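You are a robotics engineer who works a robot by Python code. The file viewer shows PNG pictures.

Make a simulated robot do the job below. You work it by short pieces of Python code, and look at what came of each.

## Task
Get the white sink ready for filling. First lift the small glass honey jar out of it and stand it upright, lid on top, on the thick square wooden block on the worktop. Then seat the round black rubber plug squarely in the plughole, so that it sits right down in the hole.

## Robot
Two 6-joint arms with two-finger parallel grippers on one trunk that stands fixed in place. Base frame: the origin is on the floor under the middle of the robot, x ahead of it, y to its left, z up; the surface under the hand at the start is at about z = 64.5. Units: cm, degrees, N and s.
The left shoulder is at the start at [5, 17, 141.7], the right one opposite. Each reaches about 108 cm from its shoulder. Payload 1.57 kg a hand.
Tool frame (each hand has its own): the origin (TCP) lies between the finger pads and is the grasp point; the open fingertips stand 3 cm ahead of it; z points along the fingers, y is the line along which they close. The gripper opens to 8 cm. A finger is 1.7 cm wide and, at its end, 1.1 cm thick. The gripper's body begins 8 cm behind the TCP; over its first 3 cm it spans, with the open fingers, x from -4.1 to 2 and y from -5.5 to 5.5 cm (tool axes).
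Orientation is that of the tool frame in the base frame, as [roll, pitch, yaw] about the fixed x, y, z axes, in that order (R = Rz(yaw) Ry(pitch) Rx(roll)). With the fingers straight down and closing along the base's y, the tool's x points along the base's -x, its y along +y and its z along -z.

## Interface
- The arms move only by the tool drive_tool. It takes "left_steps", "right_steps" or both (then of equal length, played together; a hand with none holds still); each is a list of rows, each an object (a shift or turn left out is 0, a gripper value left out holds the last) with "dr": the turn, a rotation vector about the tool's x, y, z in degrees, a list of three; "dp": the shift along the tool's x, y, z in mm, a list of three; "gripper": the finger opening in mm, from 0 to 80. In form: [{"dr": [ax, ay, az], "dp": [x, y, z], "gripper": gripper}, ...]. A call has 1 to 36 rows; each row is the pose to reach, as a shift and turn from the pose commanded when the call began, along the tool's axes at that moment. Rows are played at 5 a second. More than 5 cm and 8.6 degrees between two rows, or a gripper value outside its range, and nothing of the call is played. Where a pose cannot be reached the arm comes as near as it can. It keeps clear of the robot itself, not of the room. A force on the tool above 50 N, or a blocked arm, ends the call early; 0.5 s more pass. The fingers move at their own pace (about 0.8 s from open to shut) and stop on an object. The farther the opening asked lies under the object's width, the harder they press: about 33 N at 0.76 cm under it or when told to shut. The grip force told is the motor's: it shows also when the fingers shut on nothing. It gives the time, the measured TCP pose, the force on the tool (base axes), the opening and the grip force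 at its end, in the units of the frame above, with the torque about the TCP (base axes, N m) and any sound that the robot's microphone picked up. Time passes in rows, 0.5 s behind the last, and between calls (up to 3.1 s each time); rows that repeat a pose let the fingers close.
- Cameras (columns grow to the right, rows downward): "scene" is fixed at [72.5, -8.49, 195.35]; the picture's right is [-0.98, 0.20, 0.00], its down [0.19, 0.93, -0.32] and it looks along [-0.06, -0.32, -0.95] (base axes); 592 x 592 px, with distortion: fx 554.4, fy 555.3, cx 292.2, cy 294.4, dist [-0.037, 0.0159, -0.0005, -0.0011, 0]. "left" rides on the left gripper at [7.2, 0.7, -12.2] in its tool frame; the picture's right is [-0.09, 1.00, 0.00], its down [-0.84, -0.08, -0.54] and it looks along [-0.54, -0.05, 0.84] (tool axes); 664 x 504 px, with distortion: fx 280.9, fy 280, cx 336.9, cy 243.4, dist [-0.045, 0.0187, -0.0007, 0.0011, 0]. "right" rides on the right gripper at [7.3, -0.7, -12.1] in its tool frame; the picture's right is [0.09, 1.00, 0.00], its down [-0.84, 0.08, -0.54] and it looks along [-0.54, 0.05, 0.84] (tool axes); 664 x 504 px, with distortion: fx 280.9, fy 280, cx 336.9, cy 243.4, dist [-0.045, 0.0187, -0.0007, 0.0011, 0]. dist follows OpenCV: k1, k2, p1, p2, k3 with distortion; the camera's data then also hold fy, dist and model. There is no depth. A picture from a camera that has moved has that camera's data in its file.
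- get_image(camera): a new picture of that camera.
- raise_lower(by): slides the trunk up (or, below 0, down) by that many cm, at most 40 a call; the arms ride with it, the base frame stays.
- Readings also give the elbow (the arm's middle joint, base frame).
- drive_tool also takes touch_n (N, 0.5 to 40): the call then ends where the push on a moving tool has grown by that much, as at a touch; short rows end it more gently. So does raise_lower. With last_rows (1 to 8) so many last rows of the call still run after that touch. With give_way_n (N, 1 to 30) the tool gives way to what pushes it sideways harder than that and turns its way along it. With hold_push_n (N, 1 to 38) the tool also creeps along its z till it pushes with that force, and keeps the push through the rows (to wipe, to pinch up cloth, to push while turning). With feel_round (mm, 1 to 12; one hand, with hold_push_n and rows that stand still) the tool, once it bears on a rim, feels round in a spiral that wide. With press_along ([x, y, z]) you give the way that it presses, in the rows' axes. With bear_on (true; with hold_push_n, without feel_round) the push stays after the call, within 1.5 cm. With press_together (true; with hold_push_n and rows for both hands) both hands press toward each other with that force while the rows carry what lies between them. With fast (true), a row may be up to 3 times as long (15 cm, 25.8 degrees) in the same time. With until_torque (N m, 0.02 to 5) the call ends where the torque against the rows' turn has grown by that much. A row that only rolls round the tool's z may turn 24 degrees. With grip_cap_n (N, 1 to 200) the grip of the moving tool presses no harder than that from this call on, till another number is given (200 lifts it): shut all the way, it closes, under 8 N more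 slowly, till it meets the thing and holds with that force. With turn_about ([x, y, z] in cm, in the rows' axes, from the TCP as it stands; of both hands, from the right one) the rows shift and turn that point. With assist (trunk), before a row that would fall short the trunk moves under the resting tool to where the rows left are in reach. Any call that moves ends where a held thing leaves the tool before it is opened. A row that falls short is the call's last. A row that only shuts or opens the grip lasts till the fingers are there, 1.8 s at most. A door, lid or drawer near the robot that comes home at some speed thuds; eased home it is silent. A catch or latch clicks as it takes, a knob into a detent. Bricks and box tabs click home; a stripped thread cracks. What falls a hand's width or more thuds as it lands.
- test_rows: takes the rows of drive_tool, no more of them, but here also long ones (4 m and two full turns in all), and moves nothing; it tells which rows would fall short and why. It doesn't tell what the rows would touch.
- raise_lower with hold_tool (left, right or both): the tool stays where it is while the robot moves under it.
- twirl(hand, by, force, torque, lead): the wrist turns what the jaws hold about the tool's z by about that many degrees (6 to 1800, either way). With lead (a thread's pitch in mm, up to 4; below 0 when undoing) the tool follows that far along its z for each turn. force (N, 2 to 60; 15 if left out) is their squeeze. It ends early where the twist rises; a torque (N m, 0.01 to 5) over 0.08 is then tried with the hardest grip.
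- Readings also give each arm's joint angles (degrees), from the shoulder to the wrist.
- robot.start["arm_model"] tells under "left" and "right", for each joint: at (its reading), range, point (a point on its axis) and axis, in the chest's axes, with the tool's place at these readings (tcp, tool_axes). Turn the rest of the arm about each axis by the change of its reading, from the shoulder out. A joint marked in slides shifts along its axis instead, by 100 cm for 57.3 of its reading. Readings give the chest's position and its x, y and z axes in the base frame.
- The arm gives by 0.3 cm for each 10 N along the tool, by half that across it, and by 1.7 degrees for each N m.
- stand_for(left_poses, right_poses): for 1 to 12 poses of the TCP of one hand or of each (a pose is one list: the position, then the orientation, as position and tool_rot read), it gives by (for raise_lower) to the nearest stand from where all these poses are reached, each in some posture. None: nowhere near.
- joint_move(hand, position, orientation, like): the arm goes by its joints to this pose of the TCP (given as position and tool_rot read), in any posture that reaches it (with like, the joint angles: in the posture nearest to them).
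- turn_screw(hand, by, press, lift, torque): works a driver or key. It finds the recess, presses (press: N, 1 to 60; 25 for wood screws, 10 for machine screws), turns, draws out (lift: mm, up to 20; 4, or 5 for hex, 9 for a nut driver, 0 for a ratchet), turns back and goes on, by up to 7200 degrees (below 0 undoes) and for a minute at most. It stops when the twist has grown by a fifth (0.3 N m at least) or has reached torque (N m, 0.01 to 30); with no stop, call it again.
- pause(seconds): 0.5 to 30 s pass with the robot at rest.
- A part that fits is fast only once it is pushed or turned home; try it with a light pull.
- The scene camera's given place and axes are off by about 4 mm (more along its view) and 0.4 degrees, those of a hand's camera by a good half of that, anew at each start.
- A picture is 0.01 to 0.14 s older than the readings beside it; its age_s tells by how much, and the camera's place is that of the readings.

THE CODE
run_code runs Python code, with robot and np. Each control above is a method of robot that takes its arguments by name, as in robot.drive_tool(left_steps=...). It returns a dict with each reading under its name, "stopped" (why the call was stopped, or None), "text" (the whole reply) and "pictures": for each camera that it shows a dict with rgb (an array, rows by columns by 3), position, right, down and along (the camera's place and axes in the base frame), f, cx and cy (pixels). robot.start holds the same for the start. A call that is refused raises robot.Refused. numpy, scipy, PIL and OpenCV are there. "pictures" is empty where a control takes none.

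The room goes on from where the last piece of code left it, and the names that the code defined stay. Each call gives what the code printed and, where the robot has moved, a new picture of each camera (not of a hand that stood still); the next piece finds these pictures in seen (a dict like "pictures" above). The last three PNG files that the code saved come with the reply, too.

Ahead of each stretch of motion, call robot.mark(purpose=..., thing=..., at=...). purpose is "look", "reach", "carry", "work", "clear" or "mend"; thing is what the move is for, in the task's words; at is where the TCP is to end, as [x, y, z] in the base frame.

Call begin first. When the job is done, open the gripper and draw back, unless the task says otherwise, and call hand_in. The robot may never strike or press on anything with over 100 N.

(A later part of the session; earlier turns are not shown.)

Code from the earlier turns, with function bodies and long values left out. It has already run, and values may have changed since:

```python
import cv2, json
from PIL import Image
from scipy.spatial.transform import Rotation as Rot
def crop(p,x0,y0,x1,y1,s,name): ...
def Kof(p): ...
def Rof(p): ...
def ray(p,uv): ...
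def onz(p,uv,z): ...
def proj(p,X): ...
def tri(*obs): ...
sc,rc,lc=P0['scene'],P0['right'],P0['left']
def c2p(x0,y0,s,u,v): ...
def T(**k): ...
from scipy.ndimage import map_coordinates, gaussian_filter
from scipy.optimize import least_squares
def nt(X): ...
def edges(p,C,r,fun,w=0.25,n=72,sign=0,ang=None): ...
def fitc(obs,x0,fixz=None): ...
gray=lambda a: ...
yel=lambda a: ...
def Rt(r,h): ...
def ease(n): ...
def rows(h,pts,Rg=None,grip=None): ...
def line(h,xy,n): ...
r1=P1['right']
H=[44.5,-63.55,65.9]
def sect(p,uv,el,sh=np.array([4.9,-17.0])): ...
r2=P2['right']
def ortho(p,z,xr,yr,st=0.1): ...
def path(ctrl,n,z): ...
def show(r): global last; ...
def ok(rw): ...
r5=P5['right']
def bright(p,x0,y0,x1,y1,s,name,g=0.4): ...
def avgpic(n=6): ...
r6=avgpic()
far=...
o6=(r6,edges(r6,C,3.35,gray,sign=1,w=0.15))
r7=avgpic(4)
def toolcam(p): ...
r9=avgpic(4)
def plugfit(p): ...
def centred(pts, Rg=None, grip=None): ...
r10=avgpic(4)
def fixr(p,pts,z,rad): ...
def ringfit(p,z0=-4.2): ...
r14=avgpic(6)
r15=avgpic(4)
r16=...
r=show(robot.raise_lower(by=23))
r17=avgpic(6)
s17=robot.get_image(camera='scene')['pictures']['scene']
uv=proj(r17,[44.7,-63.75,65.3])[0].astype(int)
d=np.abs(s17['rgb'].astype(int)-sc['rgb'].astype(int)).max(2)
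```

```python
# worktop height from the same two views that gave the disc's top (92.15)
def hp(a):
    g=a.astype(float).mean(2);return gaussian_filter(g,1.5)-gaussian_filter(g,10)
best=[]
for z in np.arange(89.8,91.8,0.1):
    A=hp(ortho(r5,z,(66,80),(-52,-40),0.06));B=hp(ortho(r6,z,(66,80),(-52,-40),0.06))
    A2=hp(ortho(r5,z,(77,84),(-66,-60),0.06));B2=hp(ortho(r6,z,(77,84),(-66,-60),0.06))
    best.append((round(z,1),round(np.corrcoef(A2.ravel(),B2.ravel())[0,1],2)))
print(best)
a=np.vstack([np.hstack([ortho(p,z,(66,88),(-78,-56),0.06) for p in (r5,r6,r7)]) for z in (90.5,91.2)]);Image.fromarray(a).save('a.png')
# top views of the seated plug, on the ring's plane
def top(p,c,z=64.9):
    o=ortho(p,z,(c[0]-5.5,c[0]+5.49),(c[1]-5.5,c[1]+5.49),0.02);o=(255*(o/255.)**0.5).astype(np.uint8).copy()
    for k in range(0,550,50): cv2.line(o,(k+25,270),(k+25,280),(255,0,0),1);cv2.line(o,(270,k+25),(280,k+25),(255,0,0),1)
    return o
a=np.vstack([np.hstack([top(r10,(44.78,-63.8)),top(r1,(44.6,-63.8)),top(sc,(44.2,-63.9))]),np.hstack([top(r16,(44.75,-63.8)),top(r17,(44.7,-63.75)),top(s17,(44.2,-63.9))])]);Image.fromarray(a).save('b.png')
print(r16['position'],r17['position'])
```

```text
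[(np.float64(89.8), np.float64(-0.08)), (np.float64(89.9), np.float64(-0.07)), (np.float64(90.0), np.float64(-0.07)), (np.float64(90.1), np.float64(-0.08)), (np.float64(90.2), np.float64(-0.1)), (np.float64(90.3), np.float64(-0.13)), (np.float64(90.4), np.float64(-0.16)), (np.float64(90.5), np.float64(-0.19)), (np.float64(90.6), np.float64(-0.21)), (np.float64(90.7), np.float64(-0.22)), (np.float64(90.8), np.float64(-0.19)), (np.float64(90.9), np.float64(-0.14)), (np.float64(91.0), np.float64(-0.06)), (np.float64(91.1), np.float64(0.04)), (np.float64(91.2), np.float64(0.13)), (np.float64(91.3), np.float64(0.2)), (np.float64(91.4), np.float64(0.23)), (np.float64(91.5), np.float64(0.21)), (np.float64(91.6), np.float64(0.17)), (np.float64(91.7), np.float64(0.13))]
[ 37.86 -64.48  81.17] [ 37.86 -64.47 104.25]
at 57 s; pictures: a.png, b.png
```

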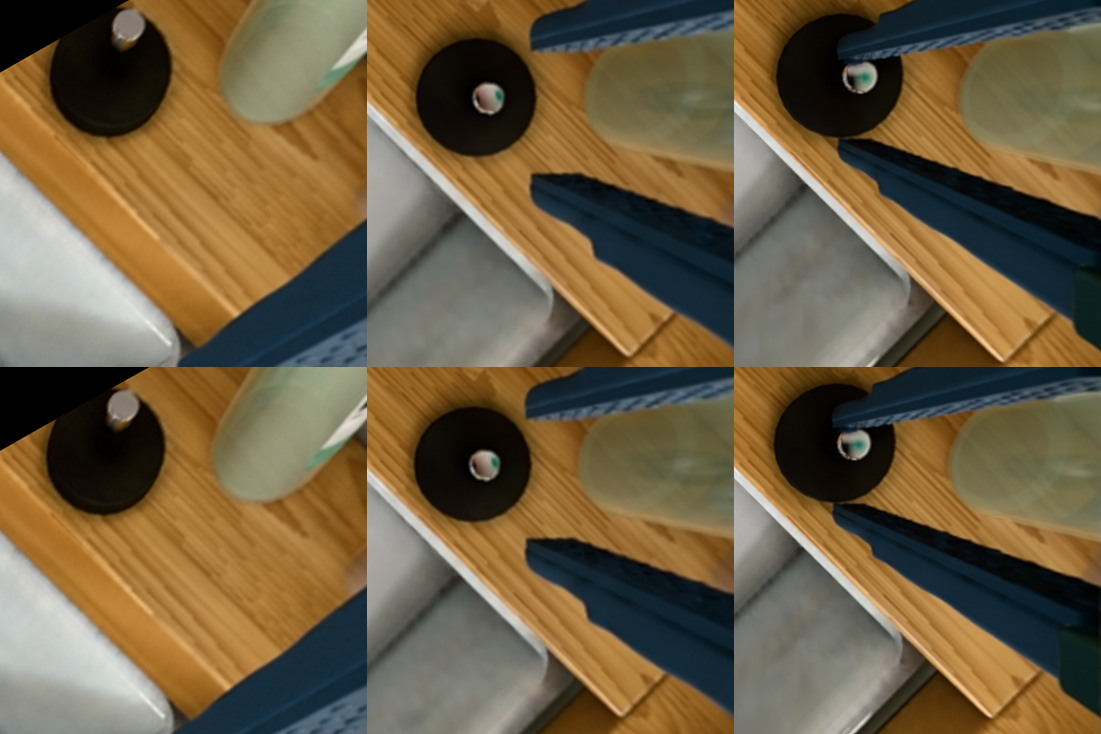

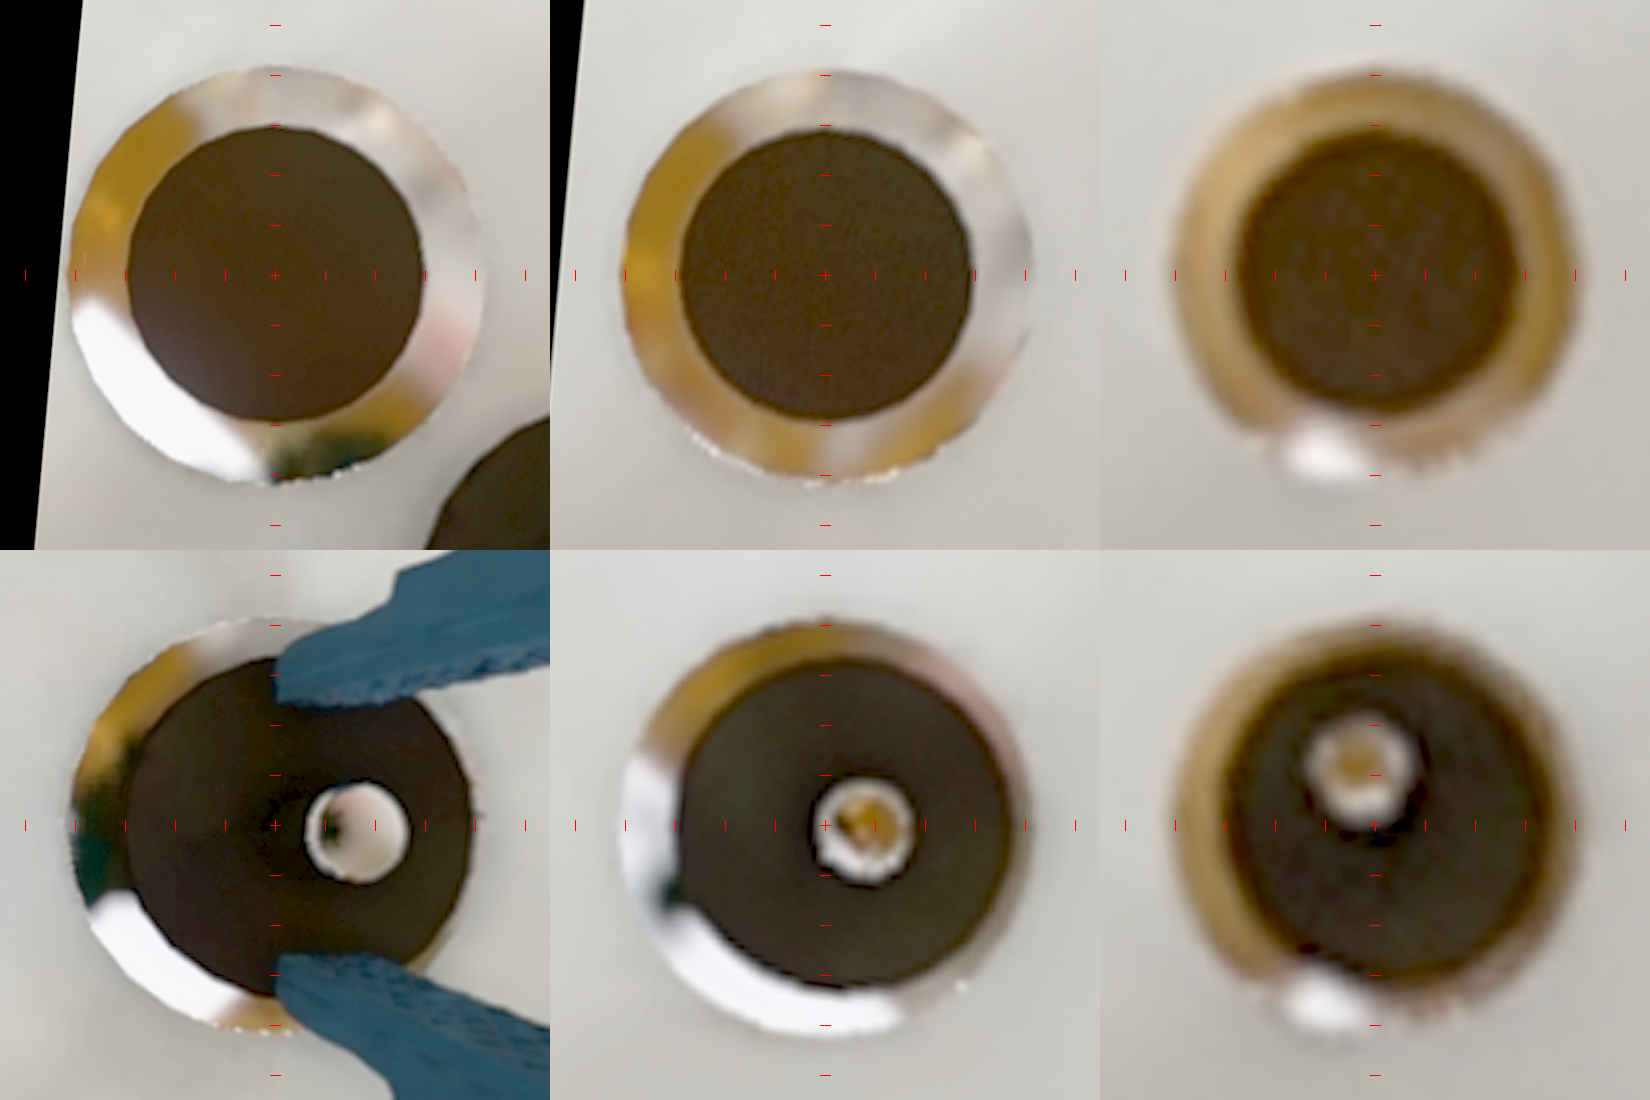

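```python
def pose(p,rv,t):
    q=toolcam(p);Rr=Rot.from_rotvec(rv,degrees=True)
    for k in ('right','down','along','position'): q[k]=Rr.apply(q[k])
    q['position']=q['position']+t;return q
def onz_many(p,uv,z):
    n=cv2.undistortPoints(np.array(uv,float)[:,None],Kof(p),np.array(p['dist'],float))[:,0]
    d=np.c_[n,np.ones(len(n))]@Rof(p).T;o=np.array(p['position']);return o+d*((z-o[2])/d[:,2])[:,None]
def woodmask(p,er):
    h=cv2.cvtColor(p['rgb'],cv2.COLOR_RGB2HSV);m=((h[...,0]>10)&(h[...,0]<22)&(h[...,1]>130)&(h[...,2]>90)).astype(np.uint8)
    return cv2.erode(m,np.ones((er,er),np.uint8))
m=np.zeros((504,664),np.uint8)
for poly in ([(140,5),(270,5),(340,110),(250,150),(250,215),(225,255),(70,130),(135,110)],[(400,205),(495,310),(455,328),(425,250)],[(530,325),(655,255),(655,400),(610,380),(550,345)]):
    cv2.fillPoly(m,[np.array(poly)],1)
m&=woodmask(r7,9)
vv,uu=np.nonzero(m);uv7=np.c_[uu,vv][::2]
def hpi(p,s1,s2):
    g=np.log(p['rgb'].astype(float).mean(2)+5);w=woodmask(p,3).astype(float)+1e-6
    return gaussian_filter(g*w,s1)/gaussian_filter(w,s1)-gaussian_filter(g*w,s2)/gaussian_filter(w,s2)
q7=pose(r7,[-0.35,-0.1,0],[0,0,0])
for z0 in (-4.3,-5.0):
    x=np.array([z0,-0.35,0.1,0,-0.1,0.25])
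    for s in (3,2,1.2):
        I7=hpi(r7,s,5*s);I6=hpi(r6,s/1.55,5*s/1.55);a7=I7[uv7[:,1],uv7[:,0]]
        def res(x):
            X=onz_many(q7,uv7,x[0]);uv=proj(pose(r6,x[1:4],[x[4],x[5],9.42]),X)
            return map_coordinates(I6,[uv[:,1],uv[:,0]],order=1)-a7
        rr=least_squares(res,x,diff_step=None,loss='soft_l1',f_scale=0.02,x_scale=[1,1,1,1,.3,.3]);x=rr.x
    print('worktop in hand (r7)',x,np.corrcoef(rr.fun+a7,a7)[0,1])
# disc's far and side edge in each view -> distance of its top face
def discfit(p,C,angs,rad=3.3):
    q=toolcam(p);e=edges(q,C,rad,gray,sign=1,w=0.1,ang=angs)
    rr=least_squares(lambda x:np.linalg.norm(onz_many(q,e,x[2])[:,:2]-x[:2],axis=1)-rad,C,loss='soft_l1',f_scale=0.02);return rr.x,np.median(abs(rr.fun))
A=np.linspace(0,2*np.pi,90,endpoint=False)
print('r6',discfit(r6,[0.4,-0.3,-12.8],A))
print('r7',discfit(r7,[-0.45,-1.15,-3.4],A))
print('r9',discfit(r9,[-0.4,0,-3.35],A))
print('r16',discfit(r16,[-0.25,0,-3.35],A))
print('r17',discfit(r17,[-0.2,0.05,-26.3],A))
ringfit(r16,-4.07);ringfit(r17,-27.05)
```

```text
worktop in hand (r7) [-4.3  -0.21  0.41  0.01 -0.24  0.35] 0.982979952700799
worktop in hand (r7) [-4.3  -0.21  0.41  0.01 -0.24  0.35] 0.9829799524203519
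r6 (array([  0.22,  -0.28, -12.46]), np.float64(0.01575391812787763))
r7 (array([-0.67, -1.16, -3.12]), np.float64(0.030018902397571656))
r9 (array([-0.44,  0.01, -3.25]), np.float64(0.03557033877620741))
r16 (array([-0.42,  0.01, -3.04]), np.float64(0.04514411013550568))
r17 (array([ -0.35,   0.14, -25.71]), np.float64(0.02238596595317821))
ring in hand [-0.41  0.05 -4.06] 68 0.078
ring in hand [ -0.42   0.17 -27.  ] 68 0.074
at 57 s; pictures: none, as the robot has not moved
```

```python
q6=pose(r6,x[1:4],[x[4],x[5],9.42]);zw=x[0]
m=np.zeros((504,664),np.uint8)
for poly in ([(0,200),(85,210),(95,185),(195,245),(160,285),(110,285),(115,245),(70,218),(20,228)],[(290,215),(535,10),(560,60),(480,180),(400,190),(395,330),(260,280)]):
    cv2.fillPoly(m,[np.array(poly)],1)
m&=woodmask(r5,7);vv,uu=np.nonzero(m);uv5=np.c_[uu,vv]
y=np.array([0.2,-0.1,0,68.62-72.01,-44.06+72.27,9.47])
w6=woodmask(r6,15)
u=proj(q6,onz_many(pose(r5,y[:3],y[3:]),uv5,zw)).round().astype(int)
X=onz_many(pose(r5,y[:3],y[3:]),uv5,zw)
k=(u[:,0]>8)&(u[:,0]<655)&(u[:,1]>8)&(u[:,1]<495);k[k]=w6[u[k,1],u[k,0]]>0;uv5=uv5[k];print(len(uv5))
for s in (5,3,2,1.2):
    I5=hpi(r5,s,5*s);I6=hpi(r6,s,5*s);a5=I5[uv5[:,1],uv5[:,0]]
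    def res(y):
        uv=proj(q6,onz_many(pose(r5,y[:3],y[3:]),uv5,zw));return map_coordinates(I6,[uv[:,1],uv[:,0]],order=1)-a5
    rr=least_squares(res,y,loss='soft_l1',f_scale=0.02);y=rr.x
    print(y,np.corrcoef(rr.fun+a5,a5)[0,1])
q5=pose(r5,y[:3],y[3:])
kn=tri((q6,c2p(284,112,10,503,603)),(q5,c2p(0,120,9,146,525)));print('knob',kn,kn[0][2]-zw)
d=fitc([(q6,o6[1]),(q5,far*4)],[0,0,-3.3,3.3]);print('disc top',d,d[0][2]-zw)
c=d[0]
e=edges(q5,[c[0],c[1],c[2]-0.5],3.3,gray,sign=1,w=0.2,ang=np.linspace(0.5,3.3,40));e=e[e[:,0]>3]
rr=least_squares(lambda v:np.linalg.norm(onz_many(q5,e,v[0])[:,:2]-c[:2],axis=1)-v[1],[c[2]-.5,3.2]);print('lower outline',rr.x,rr.x[0]-zw,rr.fun.std())
crop({'rgb':np.clip(r2['rgb'].astype(float)*5,0,255).astype(np.uint8)},60,0,210,150,6,'a.png')
crop(r2,60,0,210,150,7,'b.png')
```

```text
3624
[ 4.78  4.97 -1.66 -2.52 29.39 15.32] 0.7577168637609194
[ 2.99  4.7  -1.82 -2.29 29.6  13.82] 0.7439673081260422
[ 1.09 -0.2   0.58 -3.55 27.73  9.86] 0.9080425712427871
[ 0.29 -0.04  0.05 -3.31 28.02  9.59] 0.9539165033102408
knob (array([ 0.1 ,  0.06, -1.61]), [0.0, 0.0]) 2.6858868845413486
disc top (array([ 0.05,  0.03, -3.63,  3.36]), np.float64(0.057719887870920715)) 0.669126581730104
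lower outline [-4.22  3.36] 0.07688682688378812 0.04900265480950228
at 57 s; pictures: a.png, b.png
```

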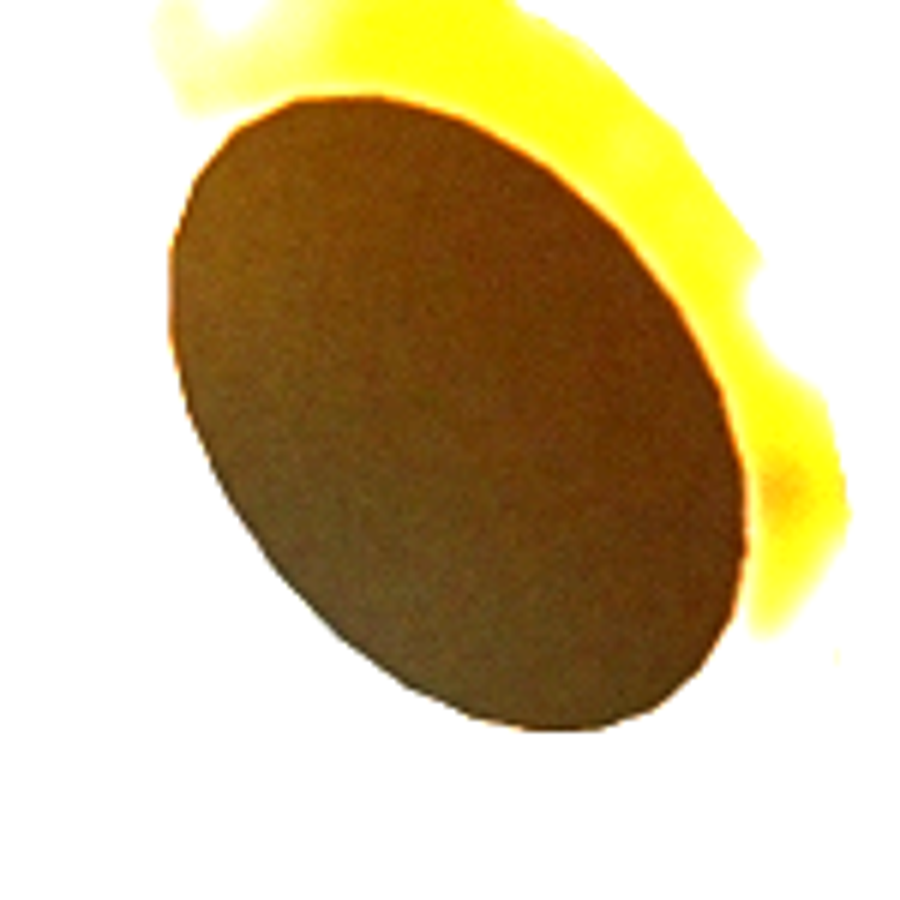

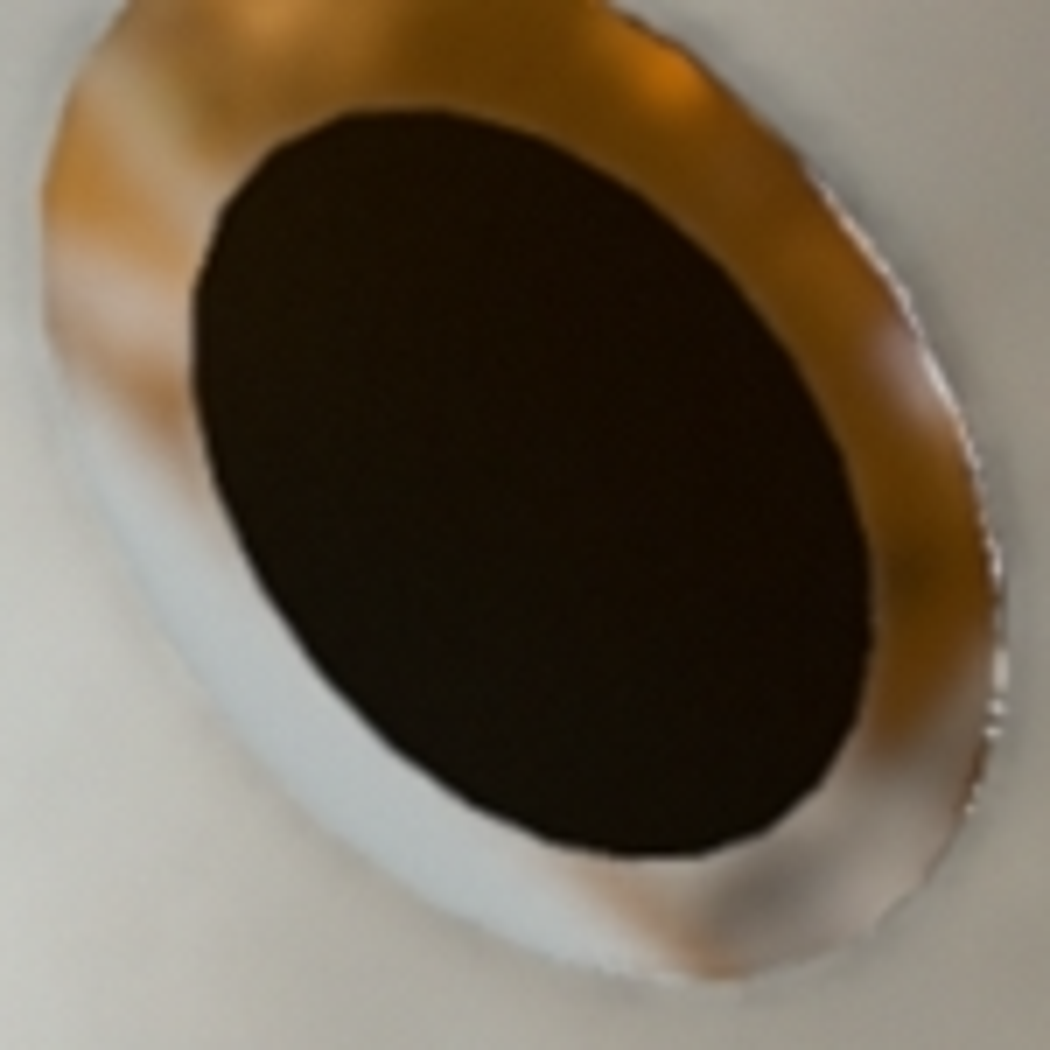

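Request:
hand_in()

```text
Handed in.
```

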